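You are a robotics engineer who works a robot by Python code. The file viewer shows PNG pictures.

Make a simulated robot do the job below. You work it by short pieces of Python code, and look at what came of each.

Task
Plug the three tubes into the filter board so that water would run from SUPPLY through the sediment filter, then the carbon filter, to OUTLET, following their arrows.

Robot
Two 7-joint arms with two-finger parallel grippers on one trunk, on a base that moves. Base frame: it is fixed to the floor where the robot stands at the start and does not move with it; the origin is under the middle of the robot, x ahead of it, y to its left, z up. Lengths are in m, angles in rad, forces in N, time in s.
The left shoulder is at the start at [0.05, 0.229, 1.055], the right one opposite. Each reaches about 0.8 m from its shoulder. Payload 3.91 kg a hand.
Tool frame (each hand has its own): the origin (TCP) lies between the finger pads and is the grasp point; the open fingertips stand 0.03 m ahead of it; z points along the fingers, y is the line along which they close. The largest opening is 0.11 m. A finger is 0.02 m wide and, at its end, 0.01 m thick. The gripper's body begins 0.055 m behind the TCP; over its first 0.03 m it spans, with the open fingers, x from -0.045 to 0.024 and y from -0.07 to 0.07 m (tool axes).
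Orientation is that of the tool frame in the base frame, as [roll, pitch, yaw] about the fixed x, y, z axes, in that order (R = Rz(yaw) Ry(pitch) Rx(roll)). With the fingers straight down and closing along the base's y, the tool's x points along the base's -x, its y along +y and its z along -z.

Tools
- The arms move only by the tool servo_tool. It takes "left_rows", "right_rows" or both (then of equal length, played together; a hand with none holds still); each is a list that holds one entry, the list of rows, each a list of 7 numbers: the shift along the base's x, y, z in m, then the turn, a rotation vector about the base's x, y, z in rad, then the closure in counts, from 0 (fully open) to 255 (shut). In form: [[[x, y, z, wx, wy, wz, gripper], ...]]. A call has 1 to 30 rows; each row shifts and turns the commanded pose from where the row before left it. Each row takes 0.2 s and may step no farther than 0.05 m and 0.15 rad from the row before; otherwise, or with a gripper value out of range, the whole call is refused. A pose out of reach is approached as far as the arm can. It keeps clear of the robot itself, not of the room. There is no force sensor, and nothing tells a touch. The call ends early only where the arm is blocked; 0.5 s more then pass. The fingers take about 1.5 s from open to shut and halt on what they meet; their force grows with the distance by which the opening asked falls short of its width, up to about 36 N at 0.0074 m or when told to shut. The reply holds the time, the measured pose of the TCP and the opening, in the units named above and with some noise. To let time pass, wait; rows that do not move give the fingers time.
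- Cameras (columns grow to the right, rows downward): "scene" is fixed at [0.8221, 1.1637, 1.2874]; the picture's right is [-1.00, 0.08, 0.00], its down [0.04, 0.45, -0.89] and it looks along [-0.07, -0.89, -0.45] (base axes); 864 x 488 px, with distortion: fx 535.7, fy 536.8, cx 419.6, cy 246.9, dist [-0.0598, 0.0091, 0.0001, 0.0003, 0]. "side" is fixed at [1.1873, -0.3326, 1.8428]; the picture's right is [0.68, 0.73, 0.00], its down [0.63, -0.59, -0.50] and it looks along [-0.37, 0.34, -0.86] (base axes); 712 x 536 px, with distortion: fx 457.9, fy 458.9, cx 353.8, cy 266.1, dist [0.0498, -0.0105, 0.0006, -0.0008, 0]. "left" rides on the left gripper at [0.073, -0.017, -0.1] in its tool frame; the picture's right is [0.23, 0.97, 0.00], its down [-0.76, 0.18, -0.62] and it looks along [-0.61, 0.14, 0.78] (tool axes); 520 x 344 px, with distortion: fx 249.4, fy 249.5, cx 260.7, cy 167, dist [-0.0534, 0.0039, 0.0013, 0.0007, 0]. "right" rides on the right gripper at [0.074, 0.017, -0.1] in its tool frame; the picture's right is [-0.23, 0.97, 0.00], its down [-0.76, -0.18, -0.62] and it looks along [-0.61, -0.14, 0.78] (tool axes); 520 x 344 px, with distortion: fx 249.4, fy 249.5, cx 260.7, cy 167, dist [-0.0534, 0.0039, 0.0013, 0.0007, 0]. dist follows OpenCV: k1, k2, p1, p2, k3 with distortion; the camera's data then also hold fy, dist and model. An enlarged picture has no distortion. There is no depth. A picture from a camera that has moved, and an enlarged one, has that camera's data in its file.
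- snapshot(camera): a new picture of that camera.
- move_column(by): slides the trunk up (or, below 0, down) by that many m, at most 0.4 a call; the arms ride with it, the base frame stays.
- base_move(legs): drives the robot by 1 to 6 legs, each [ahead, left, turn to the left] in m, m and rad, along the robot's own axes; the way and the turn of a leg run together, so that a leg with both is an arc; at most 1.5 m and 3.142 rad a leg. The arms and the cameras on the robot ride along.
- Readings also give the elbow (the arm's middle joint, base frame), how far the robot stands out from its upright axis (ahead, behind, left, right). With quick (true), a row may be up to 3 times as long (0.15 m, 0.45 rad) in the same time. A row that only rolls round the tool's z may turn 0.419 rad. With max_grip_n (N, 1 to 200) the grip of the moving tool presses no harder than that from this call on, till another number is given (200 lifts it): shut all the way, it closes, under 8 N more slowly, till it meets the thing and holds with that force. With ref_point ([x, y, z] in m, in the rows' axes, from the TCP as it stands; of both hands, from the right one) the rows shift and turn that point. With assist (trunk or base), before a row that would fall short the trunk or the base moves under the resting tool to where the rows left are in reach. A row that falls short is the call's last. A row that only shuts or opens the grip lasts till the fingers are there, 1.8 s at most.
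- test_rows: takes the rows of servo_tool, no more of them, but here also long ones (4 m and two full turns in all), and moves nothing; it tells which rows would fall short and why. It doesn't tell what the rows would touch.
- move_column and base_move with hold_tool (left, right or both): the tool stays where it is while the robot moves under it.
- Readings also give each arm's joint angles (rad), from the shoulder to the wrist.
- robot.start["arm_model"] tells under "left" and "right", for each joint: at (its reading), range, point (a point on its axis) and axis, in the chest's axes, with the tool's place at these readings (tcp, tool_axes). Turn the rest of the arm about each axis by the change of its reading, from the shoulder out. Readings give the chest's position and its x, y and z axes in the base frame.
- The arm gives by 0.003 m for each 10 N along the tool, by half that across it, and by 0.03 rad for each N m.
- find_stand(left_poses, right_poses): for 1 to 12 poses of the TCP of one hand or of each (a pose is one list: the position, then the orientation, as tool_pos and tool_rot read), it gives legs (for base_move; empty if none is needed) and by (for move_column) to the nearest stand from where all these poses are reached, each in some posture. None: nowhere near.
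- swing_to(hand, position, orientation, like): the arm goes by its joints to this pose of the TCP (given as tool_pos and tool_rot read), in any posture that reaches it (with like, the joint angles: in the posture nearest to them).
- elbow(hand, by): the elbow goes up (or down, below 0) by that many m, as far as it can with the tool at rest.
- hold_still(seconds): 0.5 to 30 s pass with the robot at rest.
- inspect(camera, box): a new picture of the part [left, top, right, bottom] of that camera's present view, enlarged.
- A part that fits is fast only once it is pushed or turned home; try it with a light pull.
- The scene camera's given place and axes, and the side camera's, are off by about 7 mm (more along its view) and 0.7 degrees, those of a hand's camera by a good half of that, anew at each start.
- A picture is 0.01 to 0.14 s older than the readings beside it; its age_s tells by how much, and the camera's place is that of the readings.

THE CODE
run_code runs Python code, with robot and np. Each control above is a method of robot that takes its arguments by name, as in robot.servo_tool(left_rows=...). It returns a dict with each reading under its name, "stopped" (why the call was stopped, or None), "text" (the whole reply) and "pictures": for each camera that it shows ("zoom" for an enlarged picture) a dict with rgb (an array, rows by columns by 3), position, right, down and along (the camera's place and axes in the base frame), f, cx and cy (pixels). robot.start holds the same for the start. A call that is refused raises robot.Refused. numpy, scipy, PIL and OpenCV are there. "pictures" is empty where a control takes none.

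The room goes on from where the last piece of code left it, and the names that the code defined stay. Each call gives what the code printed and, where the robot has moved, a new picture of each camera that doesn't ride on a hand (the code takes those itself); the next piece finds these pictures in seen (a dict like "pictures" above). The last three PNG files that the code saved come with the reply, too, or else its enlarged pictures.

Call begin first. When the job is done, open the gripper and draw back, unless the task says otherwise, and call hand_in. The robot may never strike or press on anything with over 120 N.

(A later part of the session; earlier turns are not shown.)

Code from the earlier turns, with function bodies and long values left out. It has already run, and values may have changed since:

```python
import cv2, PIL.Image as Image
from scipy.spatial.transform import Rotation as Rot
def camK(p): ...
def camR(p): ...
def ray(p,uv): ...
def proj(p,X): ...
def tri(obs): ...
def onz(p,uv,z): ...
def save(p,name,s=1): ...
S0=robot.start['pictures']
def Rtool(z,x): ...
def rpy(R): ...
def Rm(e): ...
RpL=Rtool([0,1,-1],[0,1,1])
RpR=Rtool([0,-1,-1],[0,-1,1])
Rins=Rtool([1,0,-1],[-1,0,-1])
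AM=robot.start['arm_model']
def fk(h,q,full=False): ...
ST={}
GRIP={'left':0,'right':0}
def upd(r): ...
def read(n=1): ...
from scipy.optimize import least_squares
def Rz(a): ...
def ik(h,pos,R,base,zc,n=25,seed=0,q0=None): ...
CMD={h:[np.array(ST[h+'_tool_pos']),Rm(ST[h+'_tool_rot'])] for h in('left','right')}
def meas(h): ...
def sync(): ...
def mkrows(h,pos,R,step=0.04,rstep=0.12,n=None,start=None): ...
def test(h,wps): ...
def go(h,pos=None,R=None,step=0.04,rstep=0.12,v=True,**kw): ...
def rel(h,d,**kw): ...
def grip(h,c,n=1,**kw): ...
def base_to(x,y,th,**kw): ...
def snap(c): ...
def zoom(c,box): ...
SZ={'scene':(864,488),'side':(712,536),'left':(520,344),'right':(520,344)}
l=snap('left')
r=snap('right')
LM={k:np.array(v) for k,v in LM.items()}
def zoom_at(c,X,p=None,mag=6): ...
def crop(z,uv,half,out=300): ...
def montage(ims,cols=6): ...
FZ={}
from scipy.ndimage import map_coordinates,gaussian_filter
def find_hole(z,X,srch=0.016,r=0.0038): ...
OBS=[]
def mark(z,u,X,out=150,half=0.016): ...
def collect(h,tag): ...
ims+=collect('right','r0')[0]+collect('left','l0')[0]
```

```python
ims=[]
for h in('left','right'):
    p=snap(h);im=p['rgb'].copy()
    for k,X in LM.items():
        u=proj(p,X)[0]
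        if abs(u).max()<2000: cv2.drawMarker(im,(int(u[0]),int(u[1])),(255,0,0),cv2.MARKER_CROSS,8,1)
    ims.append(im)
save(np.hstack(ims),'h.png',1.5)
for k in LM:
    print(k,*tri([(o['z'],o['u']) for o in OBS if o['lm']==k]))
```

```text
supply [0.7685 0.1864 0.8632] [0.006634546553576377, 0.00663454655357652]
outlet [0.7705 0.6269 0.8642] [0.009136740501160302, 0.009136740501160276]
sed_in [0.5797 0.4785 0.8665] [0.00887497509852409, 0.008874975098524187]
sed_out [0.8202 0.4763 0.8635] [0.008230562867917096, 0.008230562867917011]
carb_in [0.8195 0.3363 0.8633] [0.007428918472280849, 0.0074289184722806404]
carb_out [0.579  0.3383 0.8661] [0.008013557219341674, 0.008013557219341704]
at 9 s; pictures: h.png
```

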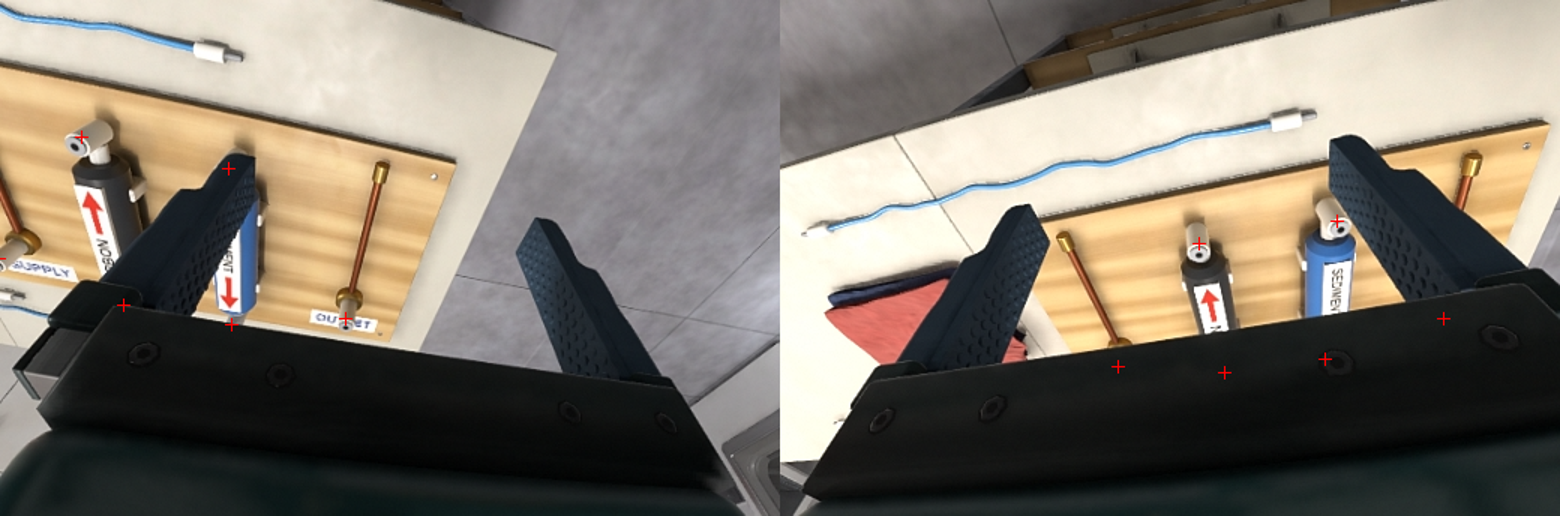

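```python
def collect(h,tag,srch=0.022):
    p=snap(h);out=[]
    for k,X in LM.items():
        if (X-p['position'])@p['along']<0.05: continue
        u=proj(p,X)[0]
        if not(20<u[0]<500 and 20<u[1]<235): continue
        d=np.linalg.norm(X-p['position'])
        z=zoom_at(h,X,p,mag=min(6,max(2,d*14)));u,b=find_hole(z,X,srch=srch)
        if b>15:
            OBS.append(dict(cam=h,lm=k,z={a:v for a,v in z.items() if a!='rgb'},u=u,score=b,view=tag));out.append(mark(z,u,X))
        print(tag,k,round(b,1),end='; ')
    print();return out
for k in LM: LM[k]=LM[k]+[0.008,0,0]
Rdown=Rtool([0,0,-1],[-1,0,0])
def Ry(a): return Rot.from_euler('y',a).as_matrix()
def Rx(a): return Rot.from_euler('x',a).as_matrix()
ims=collect('right','r0')+collect('left','l0')
go('left',[0.42,0.78,1.09],Rdown)
for i,(p,R) in enumerate([([0.58,0.38,1.05],Rdown),([0.62,0.40,1.0],Ry(-0.3)@Rdown),([0.52,0.40,0.98],Rdown),([0.60,0.36,1.02],Rz(0.8)@Rdown),([0.62,0.40,1.02],Rz(1.5)@Rdown)]):
    go('right',p,R);ims+=collect('right','r%d'%(i+1))
save(montage(ims,10),'m.png')
```

```text
r0 outlet -0.3; r0 sed_in 148.8; r0 carb_out 135.6; 
l0 outlet 126.9; l0 sed_in -1.7; l0 sed_out -0.4; l0 carb_in -0.3; l0 carb_out 138.2; 
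left at [0.4187 0.7814 1.0878] err mm [-1.3  1.4 -2.2] rot err [-0.004 -0.002  0.004] open 0.1101 q [ 2.31  1.2  -1.67  1.92 -1.09  2.01 -2.32] chest z 1.0534
right at [0.5804 0.3795 1.0506] err mm [ 0.4 -0.5  0.6] rot err [-0.001  0.004  0.005] open 0.1102 q [ 1.94  0.31 -1.55  1.27 -1.26  1.81 -2.15] chest z 1.0539
r1 supply 153.4; r1 outlet -0.5; r1 sed_in 118.8; r1 sed_out 161.6; r1 carb_in 144.8; r1 carb_out 97.7; 
right at [0.6212 0.3994 0.9999] err mm [ 1.2 -0.6 -0.1] rot err [-0.003 -0.003  0.005] open 0.1102 q [ 1.89  0.33 -1.62  1.43 -1.55  1.53 -2.04] chest z 1.0539
r2 supply -1.5; r2 outlet 148.5; r2 sed_out 158.8; r2 carb_in 130.9; 
right at [0.5219 0.3972 0.9809] err mm [ 1.9 -2.8  0.9] rot err [ 0.001 -0.001  0.004] open 0.1102 q [ 1.86  0.4  -1.58  1.64 -1.3   1.66 -1.9 ] chest z 1.0541
r3 outlet -0.5; r3 sed_in 123.0; r3 carb_out 141.8; 
right at [0.6007 0.3597 1.0189] err mm [ 0.7 -0.3 -1.1] rot err [ 0.003 -0.002  0.002] open 0.1102 q [ 1.86  0.36 -1.54  1.26 -1.35  1.78 -3.01] chest z 1.0543
r4 supply 154.1; r4 sed_in -3.1; r4 sed_out -0.6; r4 carb_in -0.6; r4 carb_out 98.6; 
right at [0.6011 0.3605 1.0195] err mm [-18.9 -39.5  -0.5] rot err [ 0.005  0.002 -0.68 ] open 0.1102 q [ 1.76  0.34 -1.36  1.25 -1.48  1.88 -3.01] chest z 1.0534
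r5 supply 150.7; r5 sed_in 50.8; r5 sed_out -0.5; r5 carb_in -0.8; r5 carb_out 101.6;
at 16 s; pictures: scene, side, m.png
```

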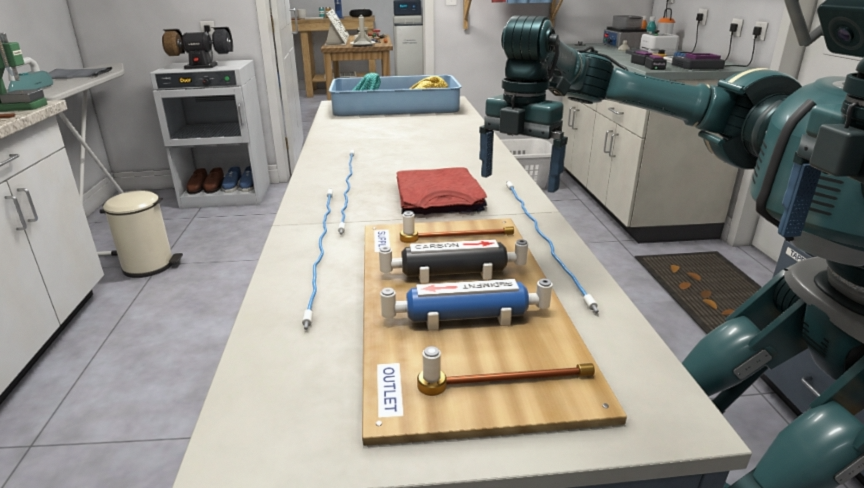

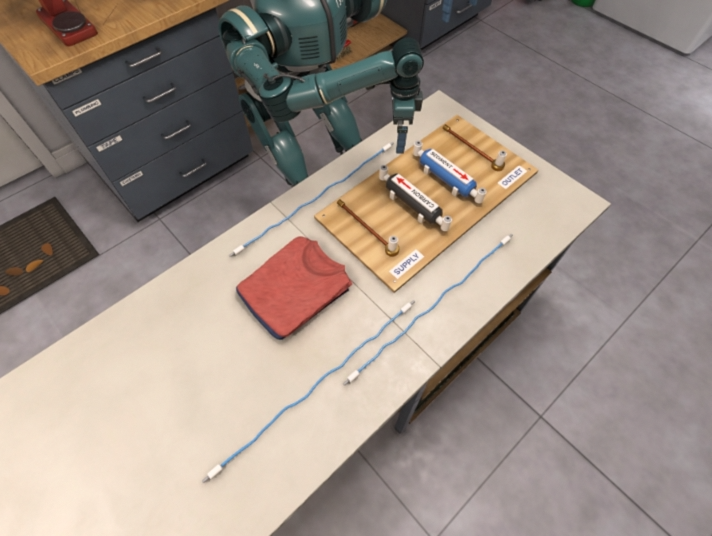

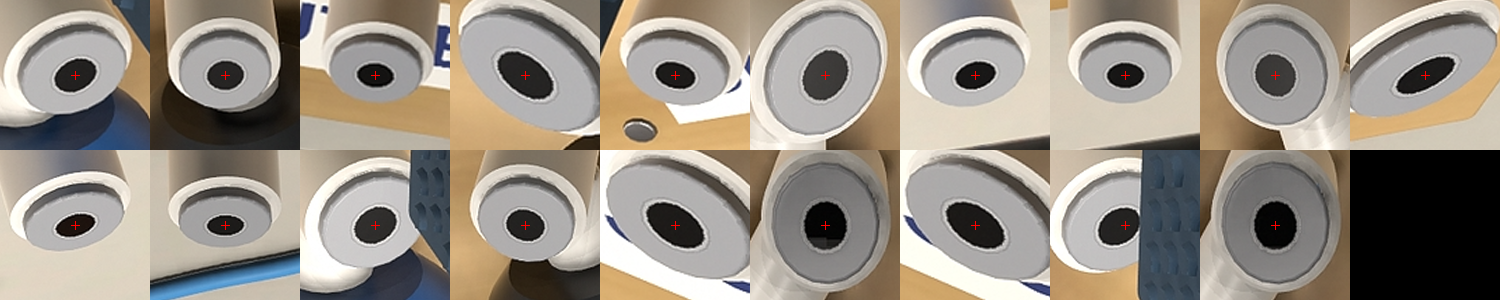

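```python
OBS=[o for o in OBS if not(o['view']=='r5' and o['lm']=='sed_in')]
CMD['right']=list(meas('right'))
def go(h,pos=None,R=None,step=0.04,rstep=0.12,v=True,strict=True,**kw):
    rows,pos,R=mkrows(h,pos,R,step,rstep);short=False
    for i in range(0,len(rows),30):
        r=upd(robot.servo_tool(**{h+'_rows':[rows[i:i+30]]},**kw))
        first=r['text'].split('time:')[0].strip()
        if r['stopped'] or 'short' in r['text']: short=True;print(first);break
    p,Rr=meas(h);e=p-pos;er=Rot.from_matrix(Rr@R.T).as_rotvec()
    CMD[h]=[pos,R]
    if short: CMD[h]=[p,Rr]
    bad=short or np.linalg.norm(e)>0.008 or np.linalg.norm(er)>0.04
    if v or bad: print(h,'at',p,'err mm',np.round(e*1e3,1),'rot err',np.round(er,3),'open',ST[h+'_opening'],'q',np.round(ST[h+'_joint angles'],2),'chest z',ST['chest position'][2])
    if bad and strict: print(r['text']);raise RuntimeError('move fell short')
    return r
ims=[]
for i,(p,R) in enumerate([([0.60,0.40,1.03],Rz(-0.8)@Rdown),([0.60,0.40,1.02],Rz(-1.57)@Rdown),([0.58,0.42,0.98],Rz(-1.57)@Ry(0.5)@Rdown),([0.56,0.33,1.0],Rz(-1.57)@Ry(0.78)@Rdown)]):
    r=go('right',p,R);ims+=collect('right','r%d'%(i+6))
print(r['text'])
save(montage(ims,10),'m.png')
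```

```text
right at [0.5988 0.3988 1.028 ] err mm [-1.2 -1.2 -2. ] rot err [-0.004  0.001 -0.002] open 0.1102 q [ 1.89  0.24 -1.55  1.17 -1.31  1.78 -1.38] chest z 1.0535
r6 supply -0.5; r6 sed_out 139.2; r6 carb_in 129.3; r6 carb_out 114.8; 
right at [0.5998 0.3992 1.0184] err mm [-0.2 -0.8 -1.6] rot err [ 0.005  0.    -0.001] open 0.1102 q [ 1.91  0.25 -1.62  1.19 -1.27  1.72 -0.61] chest z 1.0547
r7 supply -3.8; r7 carb_in 124.7; r7 carb_out 112.4; 
right at [0.5792 0.4194 0.979 ] err mm [-0.8 -0.6 -1. ] rot err [ 0.004 -0.002 -0.003] open 0.1102 q [ 1.7   0.52 -1.48  1.51 -1.2   1.3  -0.57] chest z 1.057
r8 sed_in 91.7; r8 carb_out -1.6; 
right at [0.5605 0.3266 1.    ] err mm [ 0.5 -3.4  0. ] rot err [ 0.004 -0.006  0.001] open 0.1102 q [ 1.56  0.87 -1.32  1.67 -1.01  1.24 -0.79] chest z 1.0569
r9 sed_in 132.2; r9 carb_out -3.0; 
time: 23.1
left_tool_pos: [0.4181, 0.7808, 1.0877]
left_tool_rot: [-3.138, 0.0, -3.136]
left_opening: 0.1101
left_joint angles: [2.302, 1.204, -1.674, 1.93, -1.094, 2.009, -2.32]
left_elbow: [0.2219, 0.9632, 1.1415]
right_tool_pos: [0.5605, 0.3266, 1.0]
right_tool_rot: [3.133, -0.784, 1.579]
right_opening: 0.1102
right_joint angles: [1.564, 0.873, -1.318, 1.669, -1.009, 1.244, -0.794]
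right_elbow: [0.3431, -0.0017, 1.0616]
right joints allow a turn about the tool's z of: [4.363, -2.269]
trunk travel left (down, up): [-0.275, 0.228]
robot x, y, heading: [0.073, 0.453, 0.003]
stands out: [0.553, 0.295, 0.575, 0.522]
chest position: [0.077, 0.4512, 1.0569]
chest axes: [[1.0, 0.0042, 0.0], [-0.0042, 1.0, -0.0002], [0.0, 0.0002, 1.0]]
at 23 s; pictures: scene, side, m.png
```

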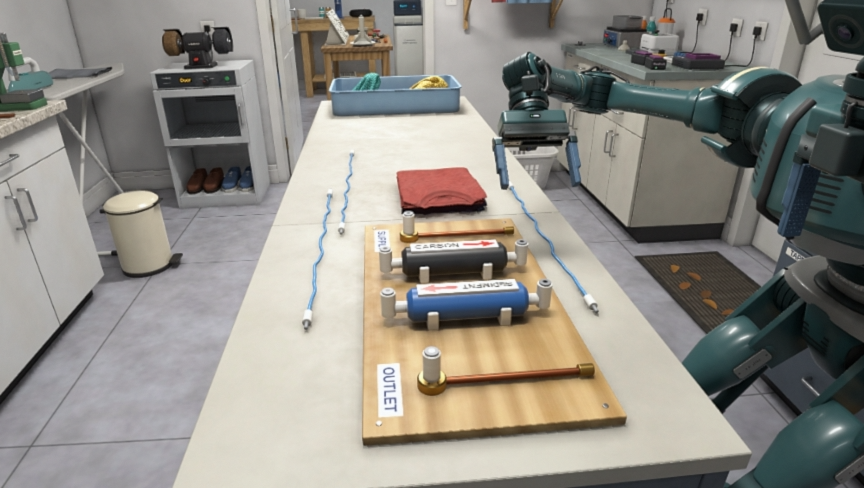

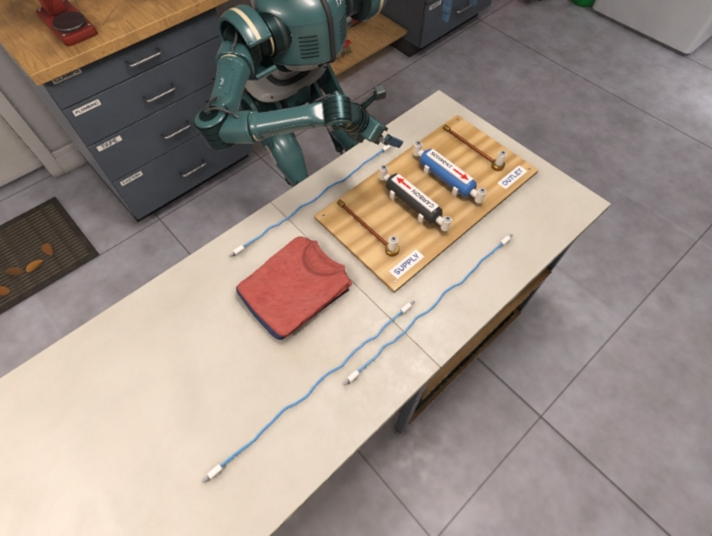

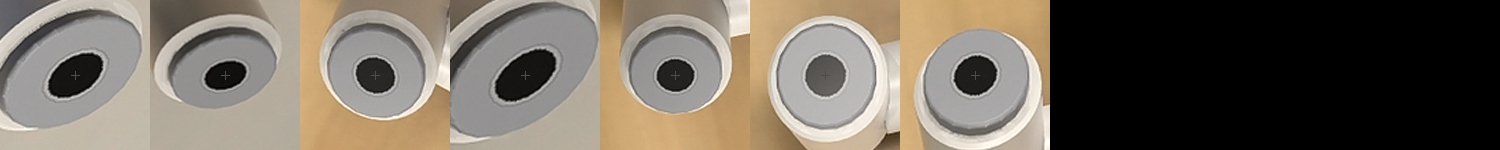

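```python
seenv=set()
for o in OBS:
    if o['cam']=='right' and o['view'] not in seenv:
        seenv.add(o['view']);p,R=o['z']['tool'];print(o['view'],R.T@(o['z']['position']-p),(camR(o['z'])@R)[2])
CAL={c:np.zeros(6) for c in SZ}
def cal(z,cam=None,par=None,extra=None):
    cam=cam or z['cam'];x=CAL[cam] if par is None else par
    if extra is not None: x=x+extra
    Rc=camR(z);out=dict(z)
    out['position']=np.array(z['position'])+Rc.T@x[:3]
    Rn=Rot.from_rotvec(x[3:]).as_matrix()@Rc
    out['right'],out['down'],out['along']=Rn
    return out
def pproj(z,X):
    c=camR(z)@(X-z['position']);return np.array([z['f']*c[0]/c[2]+z['cx'],z.get('fy',z['f'])*c[1]/c[2]+z['cy']])
def bundle(sp=0.0008,sr=0.002):
    cams=list(SZ);lms=list(LM);views=sorted({o['view'] for o in OBS if o['cam'] in('left','right')})
    def unpack(x): return x[:24].reshape(4,6),x[24:24+3*len(lms)].reshape(-1,3),x[24+3*len(lms):].reshape(-1,6)
    def f(x):
        C,L,V=unpack(x);res=[]
        for o in OBS:
            z=cal(o['z'],o['cam'],C[cams.index(o['cam'])],V[views.index(o['view'])] if o['view'] in views else None)
            X=L[lms.index(o['lm'])];d=np.linalg.norm(X-z['position'])
            res+=list((pproj(z,X)-o['u'])*d/z['f']/0.0002)
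        for i,c in enumerate(cams):
            k=1 if i<2 else .55
            res+=list(C[i]/(k*np.array([.007,.007,.012,.012,.012,.012])))
        res+=list((V/np.array([sp]*3+[sr]*3)).ravel())
        zs=np.array([L[lms.index(k)][2] for k in('sed_in','sed_out','carb_in','carb_out')]);res+=list((zs-zs.mean())/0.0002)
        res.append((L[lms.index('supply')][2]-L[lms.index('outlet')][2])/0.0002)
        return np.array(res)
    x0=np.r_[np.array([CAL[c] for c in cams]).ravel(),np.array([LM[k] for k in lms]).ravel(),np.zeros(6*len(views))]
    o=least_squares(f,x0,x_scale=1e-3);C,L,V=unpack(o.x)
    sg=np.sqrt(np.diag(np.linalg.inv(o.jac.T@o.jac)));sC,sL,_=unpack(sg)
    print('rms',np.sqrt(np.mean(o.fun[:2*len(OBS)]**2)),'max',abs(o.fun[:2*len(OBS)]).max(),'view sd',V.std(0))
    for i,c in enumerate(cams): CAL[c]=C[i];print(c,C[i],sC[i])
    for i,k in enumerate(lms): LM[k]=L[i];print(k,L[i],sL[i])
bundle()
```

```text
r0 [ 0.0709  0.0169 -0.1001] [-0.6062 -0.1399  0.783 ]
r1 [ 0.0724  0.0183 -0.0996] [-0.6072 -0.1409  0.782 ]
r2 [ 0.0742  0.018  -0.1011] [-0.6076 -0.1427  0.7814]
r3 [ 0.0737  0.0182 -0.0985] [-0.6061 -0.1407  0.7827]
r4 [ 0.0737  0.0165 -0.0998] [-0.6081 -0.1393  0.7814]
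r5 [ 0.0734  0.0157 -0.0993] [-0.6066 -0.143   0.7821]
r6 [ 0.0723  0.0194 -0.1004] [-0.6074 -0.1416  0.7816]
r7 [ 0.0725  0.0175 -0.1005] [-0.6073 -0.1417  0.7817]
r8 [ 0.0739  0.0168 -0.0996] [-0.6071 -0.1419  0.7819]
r9 [ 0.0751  0.0162 -0.0988] [-0.6072 -0.1414  0.7819]
rms 0.1573802720804856 max 0.606157662690681 view sd [0.0004 0.0003 0.0003 0.0006 0.0004 0.0005]
scene [-0.0035 -0.0026  0.0005 -0.005   0.0063 -0.0139] [0.0026 0.0017 0.0036 0.0011 0.0028 0.0017]
side [-0.0003 -0.001  -0.0019 -0.0054  0.002   0.0074] [0.0034 0.0029 0.0053 0.002  0.0022 0.0026]
left [-0.0018 -0.0012 -0.0014 -0.0042  0.0024  0.0034] [0.0026 0.0025 0.002  0.0047 0.0053 0.0036]
right [-0.0028  0.0015  0.0062 -0.0075 -0.0014 -0.0013] [0.0006 0.0009 0.0013 0.0021 0.0024 0.0023]
supply [0.7714 0.1848 0.8744] [0.0011 0.0011 0.0014]
outlet [0.7714 0.6252 0.8744] [0.0011 0.0012 0.0014]
sed_in [0.5815 0.4751 0.8744] [0.0005 0.0006 0.0014]
sed_out [0.8215 0.4749 0.8744] [0.0011 0.0008 0.0014]
carb_in [0.8214 0.3348 0.8744] [0.0011 0.0008 0.0014]
carb_out [0.5815 0.335  0.8744] [0.0005 0.0005 0.0014]
at 23 s; pictures: none, as the robot has not moved
```

```python
bundle(sp=0.0001,sr=0.0003)
MOUNT={}
for h in('left','right'):
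    os_=list({o['view']:o for o in OBS if o['cam']==h}.values())
    print(h,np.mean([o['z']['tool'][1].T@(o['z']['position']-o['z']['tool'][0]) for o in os_],0),Rot.from_matrix([camR(o['z'])@o['z']['tool'][1] for o in os_]).mean().as_matrix())
grip('right',150)
go('right',[0.49,0.37,0.90],RpL)
p=snap('right');save(p,'h.png',2)
```

```text
rms 1.0158456587894744 max 3.82072369212581 view sd [0.0001 0.0001 0.0001 0.0003 0.0004 0.0001]
scene [-0.001  -0.0025 -0.     -0.0055  0.0092 -0.0129] [0.0013 0.001  0.0015 0.001  0.0014 0.0011]
side [-0.      0.0007 -0.0021 -0.0065  0.0018  0.0099] [0.0021 0.0022 0.0024 0.0017 0.0016 0.001 ]
left [-0.0016 -0.0011 -0.0023 -0.0053  0.0021  0.0057] [0.0024 0.0024 0.0011 0.0045 0.0051 0.0028]
right [-0.0028  0.0024  0.006  -0.0098 -0.0017  0.0011] [0.0003 0.0003 0.0004 0.0009 0.001  0.0008]
supply [0.772  0.1846 0.8748] [0.0004 0.0004 0.0004]
outlet [0.7707 0.6257 0.8749] [0.0004 0.0004 0.0004]
sed_in [0.5811 0.4749 0.8749] [0.0001 0.0002 0.0003]
sed_out [0.8213 0.4753 0.8748] [0.0004 0.0003 0.0004]
carb_in [0.8215 0.3351 0.8748] [0.0004 0.0003 0.0004]
carb_out [0.5817 0.3347 0.8747] [0.0001 0.0001 0.0003]
left [ 0.0749 -0.0157 -0.1005] [[ 0.228   0.9737  0.001 ]
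 [-0.7604  0.1787 -0.6243]
 [-0.6081  0.1416  0.7812]]
right [ 0.0732  0.0174 -0.0998] [[-0.2269  0.9739 -0.0001]
 [-0.7616 -0.1775 -0.6233]
 [-0.6071 -0.1413  0.782 ]]
right opening 0.0455
right at [0.4879 0.3658 0.9028] err mm [-2.1 -4.2  2.8] rot err [-0.001 -0.003  0.001] open 0.0455 q [ 1.43  0.96 -1.45  2.01 -1.2   0.94 -0.66] chest z 1.0517
at 25 s; pictures: scene, side, h.png
```

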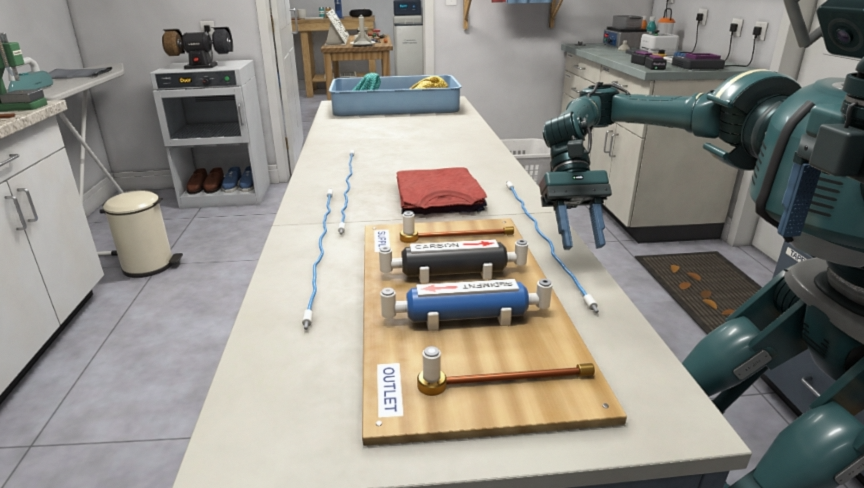

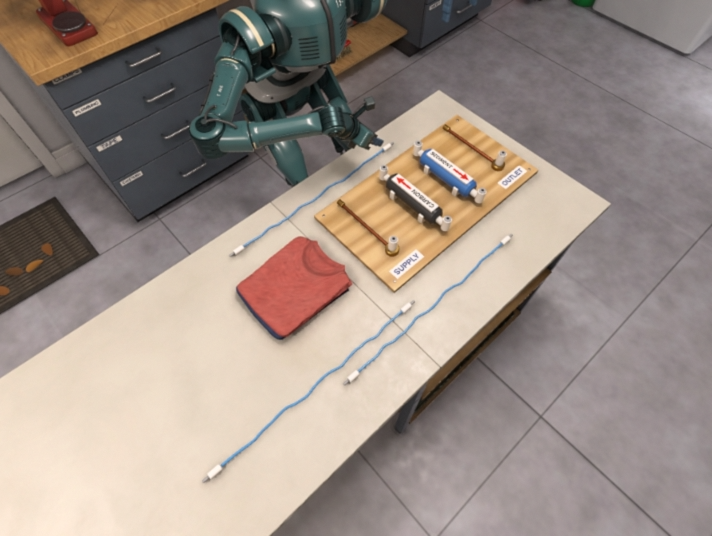

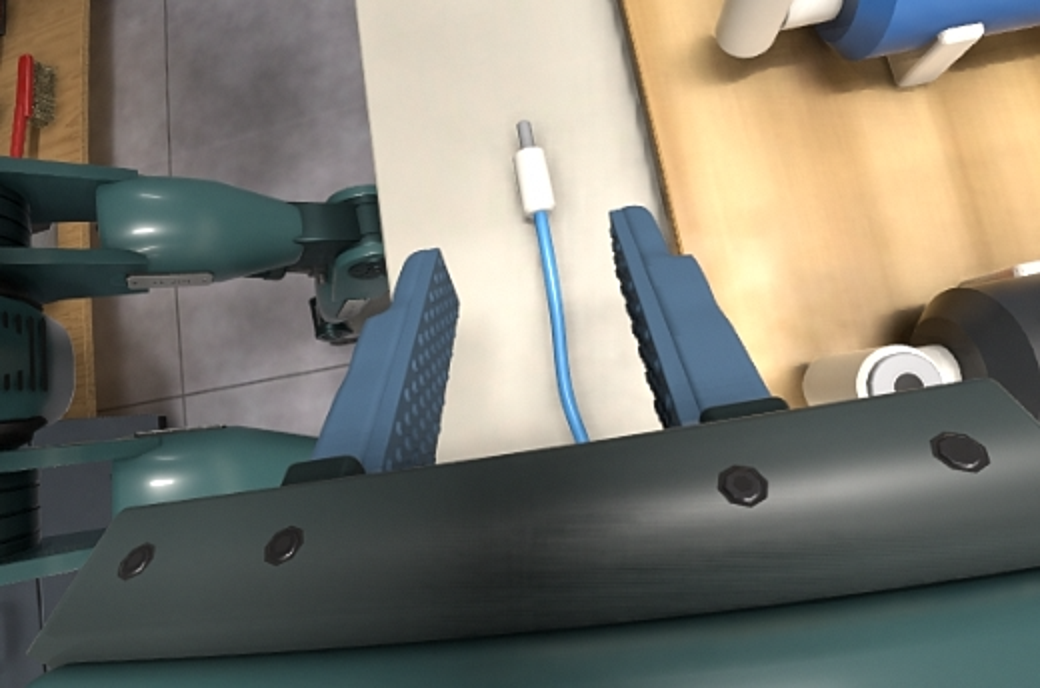

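```python
bundle(sp=0.0007,sr=0.0015)
X=np.array([0.488,0.447,0.81])
def zc(c,X,mag=6):
    p=snap(c) if c in('left','right') else S0[c]
    return cal(zoom_at(c,X,cal(p,c),mag))
Z={c:zc(c,X) for c in('right','scene','side')}
for c,z in Z.items(): save(z,c+'.png')
```

```text
rms 0.18194441327411323 max 0.6517636770536708 view sd [0.0004 0.0003 0.0002 0.0005 0.0004 0.0005]
scene [-0.0033 -0.0026  0.0006 -0.0051  0.0065 -0.0138] [0.0025 0.0015 0.0033 0.0011 0.0026 0.0016]
side [-0.0003 -0.001  -0.0018 -0.0055  0.002   0.0075] [0.0032 0.0028 0.0049 0.002  0.0022 0.0024]
left [-0.0018 -0.0012 -0.0015 -0.0044  0.0025  0.0037] [0.0026 0.0025 0.0019 0.0047 0.0052 0.0034]
right [-0.0028  0.0016  0.0062 -0.0078 -0.0015 -0.0011] [0.0006 0.0008 0.0012 0.0019 0.0022 0.0021]
supply [0.7714 0.1848 0.8745] [0.001  0.001  0.0012]
outlet [0.7713 0.6252 0.8745] [0.001  0.0011 0.0012]
sed_in [0.5814 0.475  0.8745] [0.0004 0.0005 0.0012]
sed_out [0.8214 0.4749 0.8745] [0.001  0.0008 0.0012]
carb_in [0.8214 0.3348 0.8745] [0.001  0.0007 0.0012]
carb_out [0.5815 0.3349 0.8745] [0.0004 0.0004 0.0012]
at 25 s; pictures: right.png, scene.png, side.png
```

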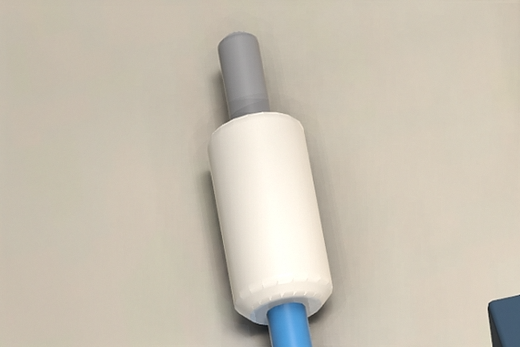

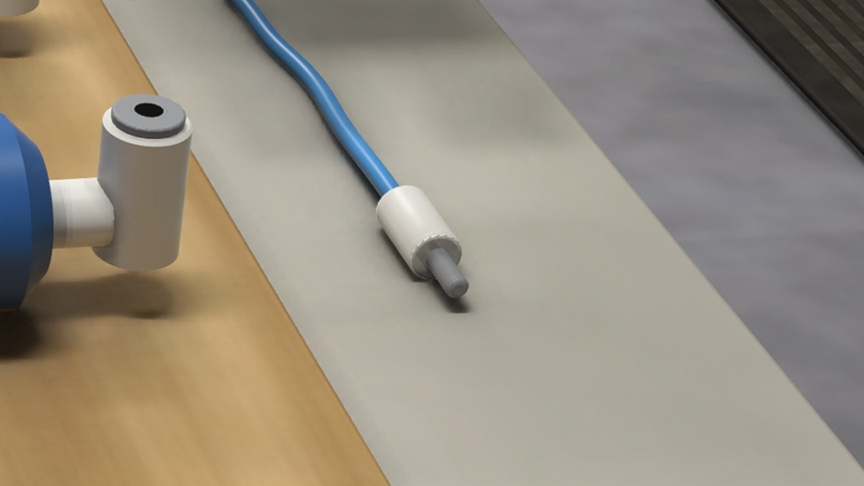

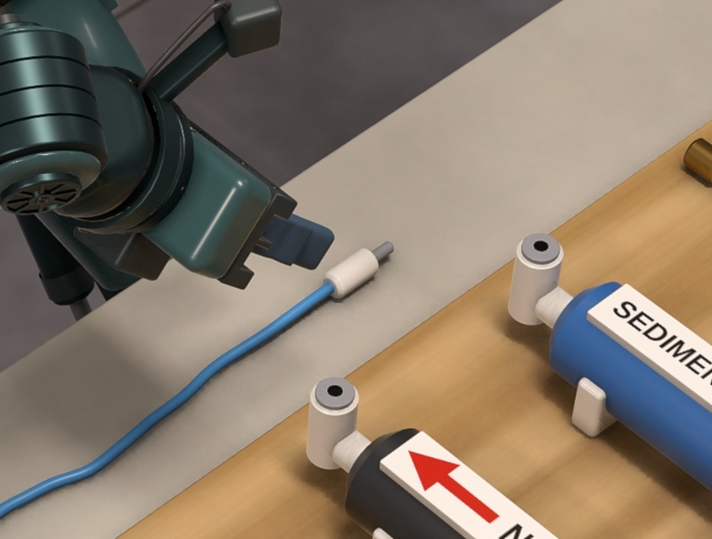

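```python
tip=tri([(Z['right'],(237,37)),(Z['scene'],(457,288)),(Z['side'],(390,246))]);print(tip)
ff=tri([(Z['right'],(252,128)),(Z['scene'],(437,258)),(Z['side'],(373,258))]);print(ff)
rr=tri([(Z['right'],(286,309)),(Z['scene'],(396,198)),(Z['side'],(331,286))]);print(rr)
PL=dict(r1=0.0032,r2=0.008,Ls=0.017,L=0.048)
def basis(a):
    u=np.cross(a,[0.3,0.5,0.81]);u/=np.linalg.norm(u);return u,np.cross(a,u)
def circ(c,a,r,n=48):
    u,v=basis(a);th=np.linspace(0,2*np.pi,n);return c+r*(np.outer(np.cos(th),u)+np.outer(np.sin(th),v))
def sil(z,tip,a,s,r,sg):
    c=tip-a*s;w=z['position']-c;w=w-a*(w@a);D=np.linalg.norm(w);w/=D;n=np.cross(a,w)
    k=r/D;return c+r*(k*w+sg*np.sqrt(1-k*k)*n)
def overlay(z,tip,a,im=None,col=(255,0,0),P=None):
    P=P or PL;im=z['rgb'].copy() if im is None else im
    def pl(X): cv2.polylines(im,[np.round(proj(z,X)*16).astype(np.int32)],False,col,1,cv2.LINE_AA,4)
    for s,r in[(0,P['r1']*.75),(P['Ls'],P['r2']*.95),(P['L'],P['r2']*.8)]: pl(circ(tip-a*s,a,r))
    for sg in(1,-1):
        pl([sil(z,tip,a,s,P['r1'],sg) for s in(0.001,P['Ls'])]);pl([sil(z,tip,a,s,P['r2'],sg) for s in(P['Ls'],P['L']-.002)])
    return im
def show(Zs,tip,a,name='m.png',half=0.04,out=500,cen=None,extra=None,raw=False):
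    ims=[];raws=[];cen=tip-a*0.024 if cen is None else cen
    for z in Zs:
        d=(cen-z['position'])@z['along'];hf=half*z['f']/d;u=proj(z,cen)[0];k=out/(2*hf)
        zz=dict(z);zz['rgb']=crop(z,u,hf,out);zz['f']=z['f']*k;zz['cx']=(z['cx']-u[0])*k+out/2;zz['cy']=(z['cy']-u[1])*k+out/2
        im=overlay(zz,tip,a)
        if extra is not None:
            for X in extra: cv2.polylines(im,[np.round(proj(zz,X)*16).astype(np.int32)],False,(0,255,0),1,cv2.LINE_AA,4)
        ims.append(im);raws.append(zz['rgb'])
    save(np.vstack([np.hstack(ims),np.hstack(raws)]) if raw else np.hstack(ims),name)
a=tip[0]-rr[0];print(np.linalg.norm(a),np.linalg.norm(tip[0]-ff[0]));a/=np.linalg.norm(a);print(a)
show(Z.values(),tip[0],a)
```

```text
(array([0.4884, 0.4703, 0.8095]), [0.00047407885124064114, 0.00011803335704399645, 0.0004568710509303218])
(array([0.4886, 0.4561, 0.81  ]), [0.00151741032346038, 0.0001079851924337905, 0.001531057481206323])
(array([0.489 , 0.4261, 0.8109]), [0.00104673444724517, 0.00018396774781901453, 0.0010051953462078965])
0.044233436441830996 0.014147086491104199
[-0.0139  0.9994 -0.0321]
at 25 s; pictures: m.png
```

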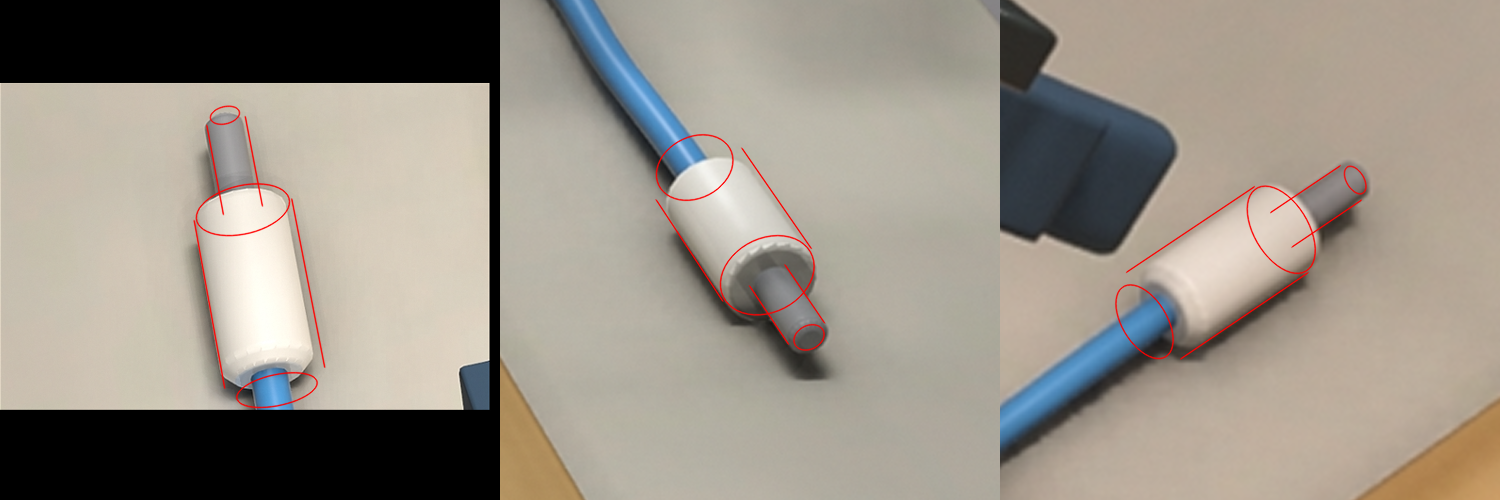

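```python
PL=dict(r1=0.0032,r2=0.0079,Ls=0.0155,L=0.0445)
MNT={'right':(np.array([0.074,0.017,-0.1]),np.array([[-0.2276,0.9737,0],[-0.7616,-0.178,-0.6231],[-0.6068,-0.1418,0.7821]])),
     'left':(np.array([0.073,-0.017,-0.1]),np.array([[0.2276,0.9737,0],[-0.7616,0.178,-0.6231],[-0.6068,0.1418,0.7821]]))}
for h in MNT: MNT[h]=(np.array([0.0735,0.0172 if h=='right' else -0.0172,-0.1]),Rot.from_matrix(MNT[h][1]).as_matrix())
def tool_from_cam(h,p):
    R=camR(p).T@MNT[h][1];return p['position']-R@MNT[h][0],R
def tool_from_fk(h):
    p,R=fk(h,ST[h+'_joint angles']);C=np.array(ST['chest axes']).T;return np.array(ST['chest position'])+C@p,C@R
def grasp_pose(tip,a,s=0.027,el=np.pi/4):
    a=np.array([a[0],a[1],0.]);a/=np.linalg.norm(a);up=np.array([0,0,1.])
    R=Rtool(a*np.cos(el)-up*np.sin(el),a*np.sin(el)+up*np.cos(el));return np.array(tip)-a*s-0.03*R[:,2],R
tipA=np.array([0.4880,0.4705,0.809]);aA=np.array([-0.005,1,0])
gp,gR=grasp_pose(tipA,aA);print(gp)
grip('right',175)
go('right',gp+[0,0,0.02],gR,step=0.02)
for i in range(5):
    rel('right',[0,0,0.0003*(-1)**i],v=False);p=snap('right')
    print(np.round((meas('right')[0]-CMD['right'][0])*1e3,1),np.round((tool_from_cam('right',p)[0]-CMD['right'][0])*1e3,1),np.round((tool_from_fk('right')[0]-CMD['right'][0])*1e3,1))
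Z={c:zc(c,tipA-aA*0.025+[0,0,0.01],6 if c!='right' else 3) for c in('right','scene','side')}
def fingers(h,pose=None,op=None):
    p,R=CMD[h] if pose is None else pose;op=ST[h+'_opening'] if op is None else op;out=[]
    for sg in(1,-1):
        out.append(p+np.array([[-.01,sg*op/2,0],[-.01,sg*op/2,.03],[.01,sg*op/2,.03],[.01,sg*op/2,0]])@R.T)
    return out
show(Z.values(),tipA,aA,extra=fingers('right'),half=0.045)
```

```text
[0.4882 0.4223 0.8302]
right opening 0.0347
right at [0.4877 0.4227 0.8507] err mm [-0.5  0.4  0.5] rot err [ 0.008 -0.001 -0.004] open 0.0347 q [ 1.35  0.79 -1.53  1.97 -1.37  0.81 -0.56] chest z 1.0517
[ 1.  -0.8 -0.6] [-0.  -0.6  0.2] [-0.9 -1.4 -0.7]
[-0.2 -0.9 -0.9] [ 0.4 -0.2 -1. ] [-1.1 -0.8 -1.4]
[-0.  -0.9 -1.2] [ 0.7 -0.2 -1.3] [ 0.1 -1.2 -1.6]
[-0.  -0.9 -0.7] [ 0.6 -0.2 -0.9] [ 0.1 -1.2 -1.3]
[-0.  -0.9 -1. ] [ 0.6 -0.1 -1.2] [-0.7 -0.9 -1.4]
at 29 s; pictures: scene, side, m.png
```

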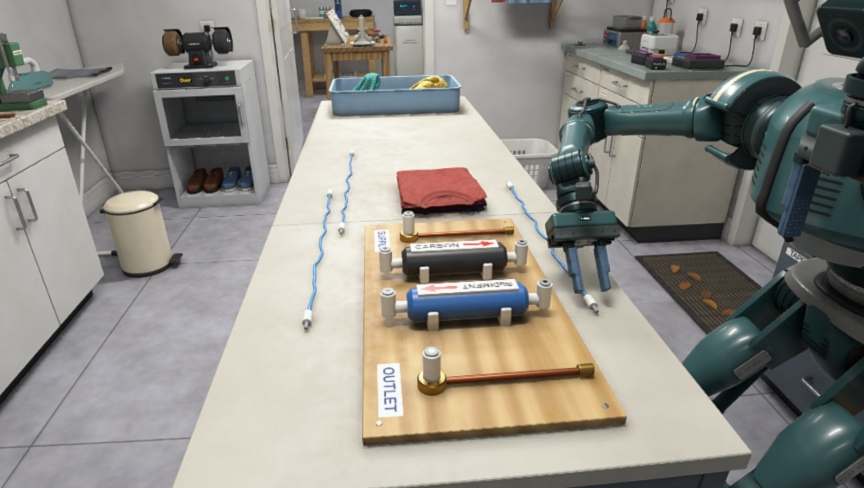

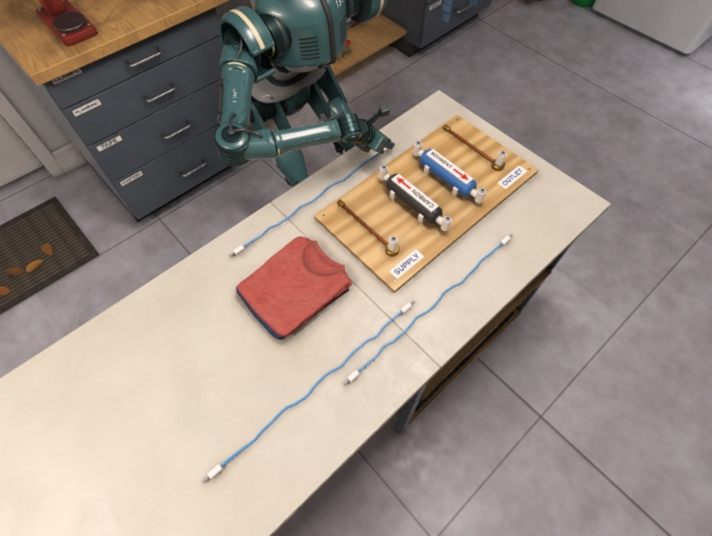

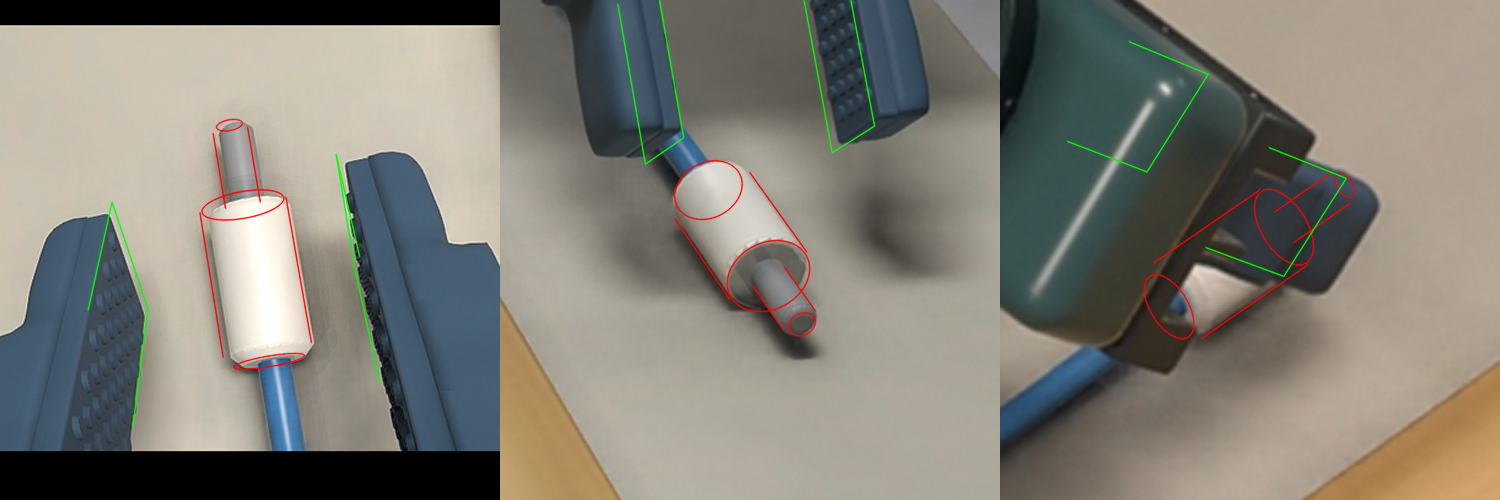

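```python
go('right',gp+[0.0003,0,0.0005],gR,step=0.007)
robot.hold_still(seconds=0.5)
Z={c:zc(c,tipA-aA*0.025+[0,0,0.005],6 if c!='right' else 3) for c in('right','scene','side')}
show(Z.values(),tipA,aA,extra=fingers('right'),half=0.04,raw=True)
```

```text
right at [0.4884 0.4209 0.8298] err mm [-0.1 -1.4 -0.9] rot err [ 0.01  -0.     0.006] open 0.0347 q [ 1.33  0.78 -1.57  1.94 -1.37  0.77 -0.61] chest z 1.0525
at 31 s; pictures: scene, side, m.png
```

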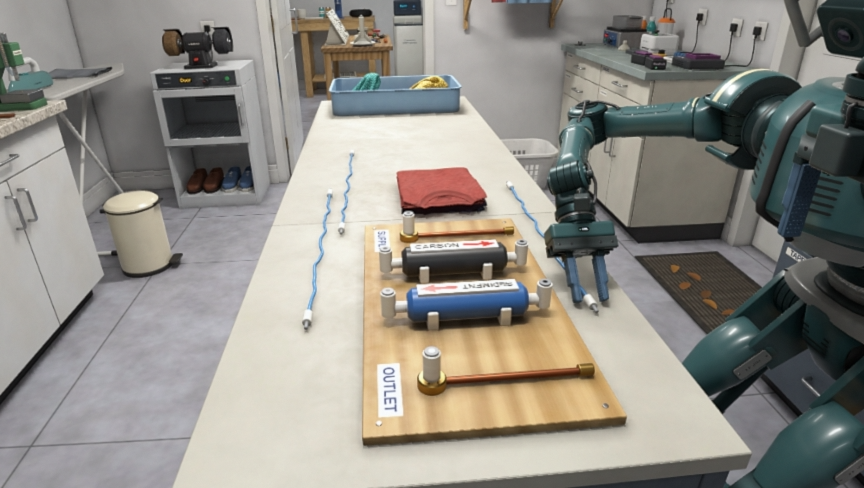

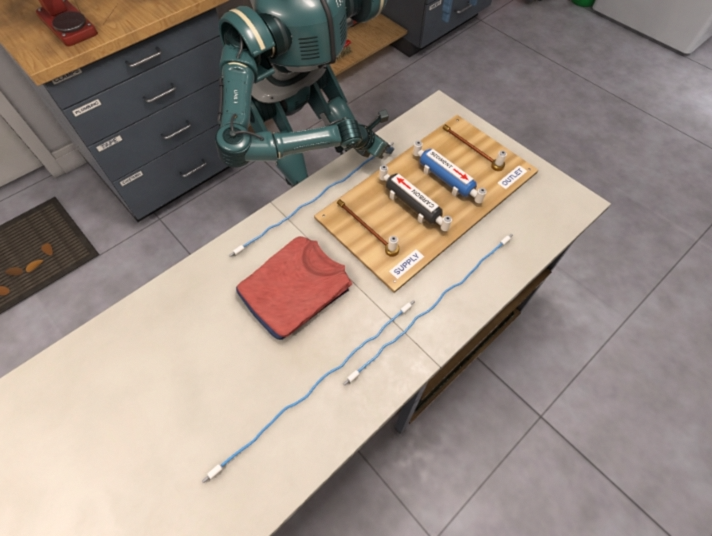

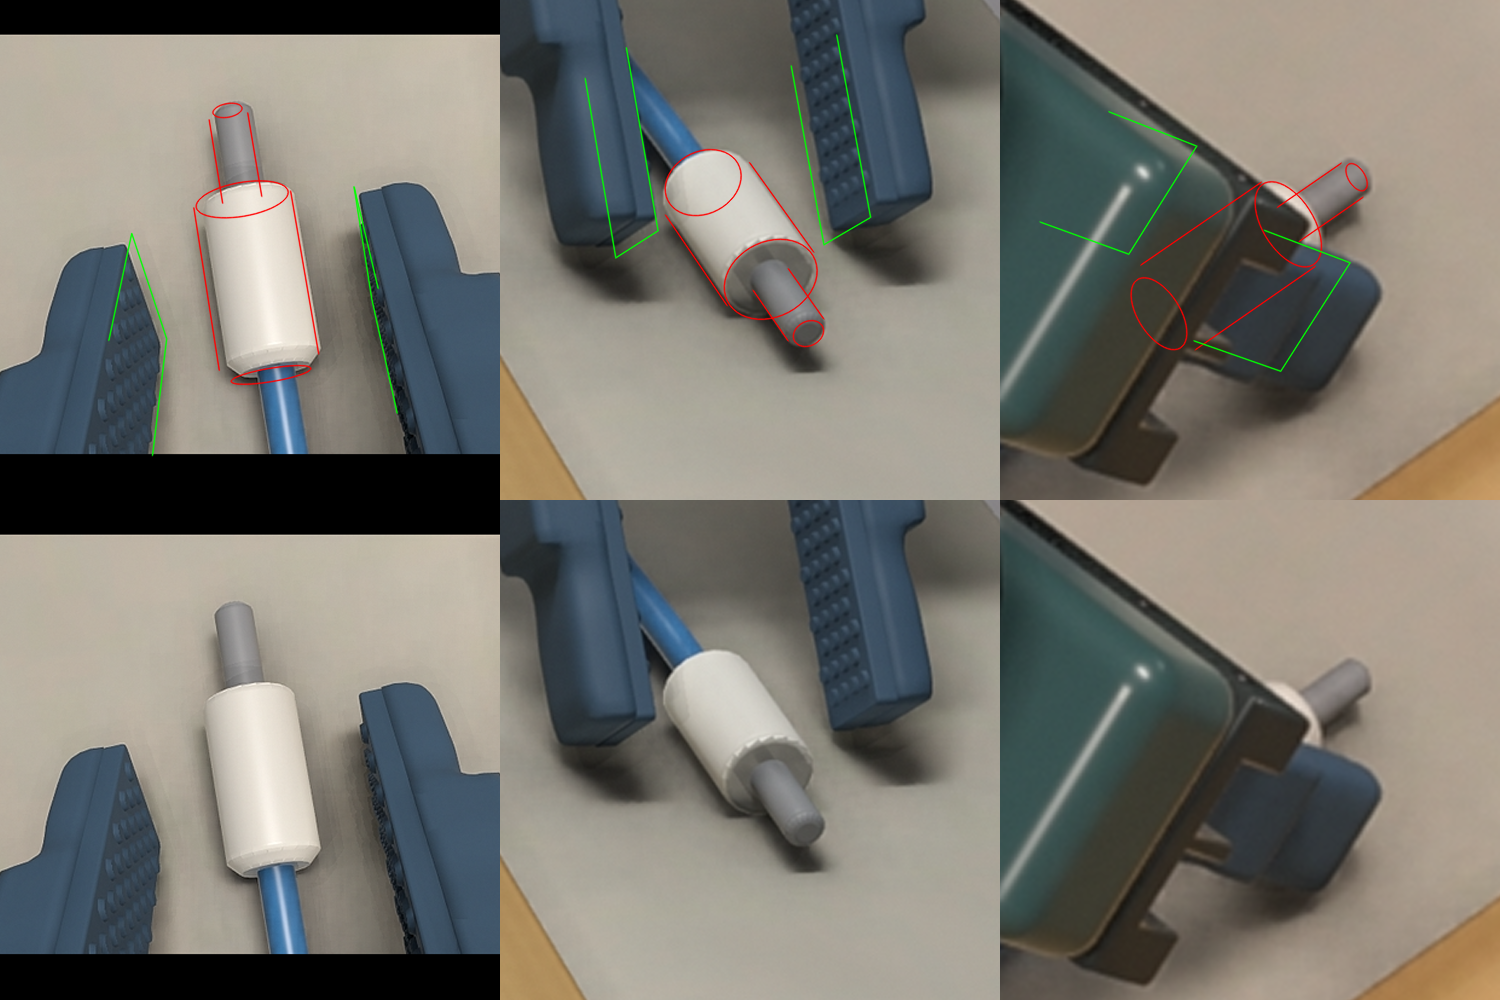

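```python
rel('right',[0.0003,0.0012,-0.0015])
grip('right',255,max_grip_n=200)
Z0={c:zc(c,tipA-aA*0.025+[0,0,0.005],6 if c!='right' else 3) for c in('right','scene')}
rel('right',[0,0,0.04],step=0.015)
Z={c:zc(c,tipA-aA*0.025+[0,0,0.045],6 if c!='right' else 3) for c in('right','scene','side')}
show(Z0.values(),tipA,aA,half=0.04,name='a.png')
show(Z.values(),tipA+[0,0,.04],aA,extra=fingers('right'),half=0.04,raw=True)
```

```text
right at [0.4885 0.4236 0.8289] err mm [-0.3  0.1 -0.3] rot err [0.01  0.001 0.007] open 0.0347 q [ 1.33  0.78 -1.57  1.94 -1.38  0.77 -0.61] chest z 1.0525
right opening 0.0131
right at [0.489  0.4206 0.8691] err mm [ 0.2 -2.9 -0.1] rot err [0.01  0.001 0.007] open 0.0131 q [ 1.39  0.79 -1.52  1.97 -1.33  0.83 -0.56] chest z 1.0525
at 33 s; pictures: scene, side, a.png, m.png
```

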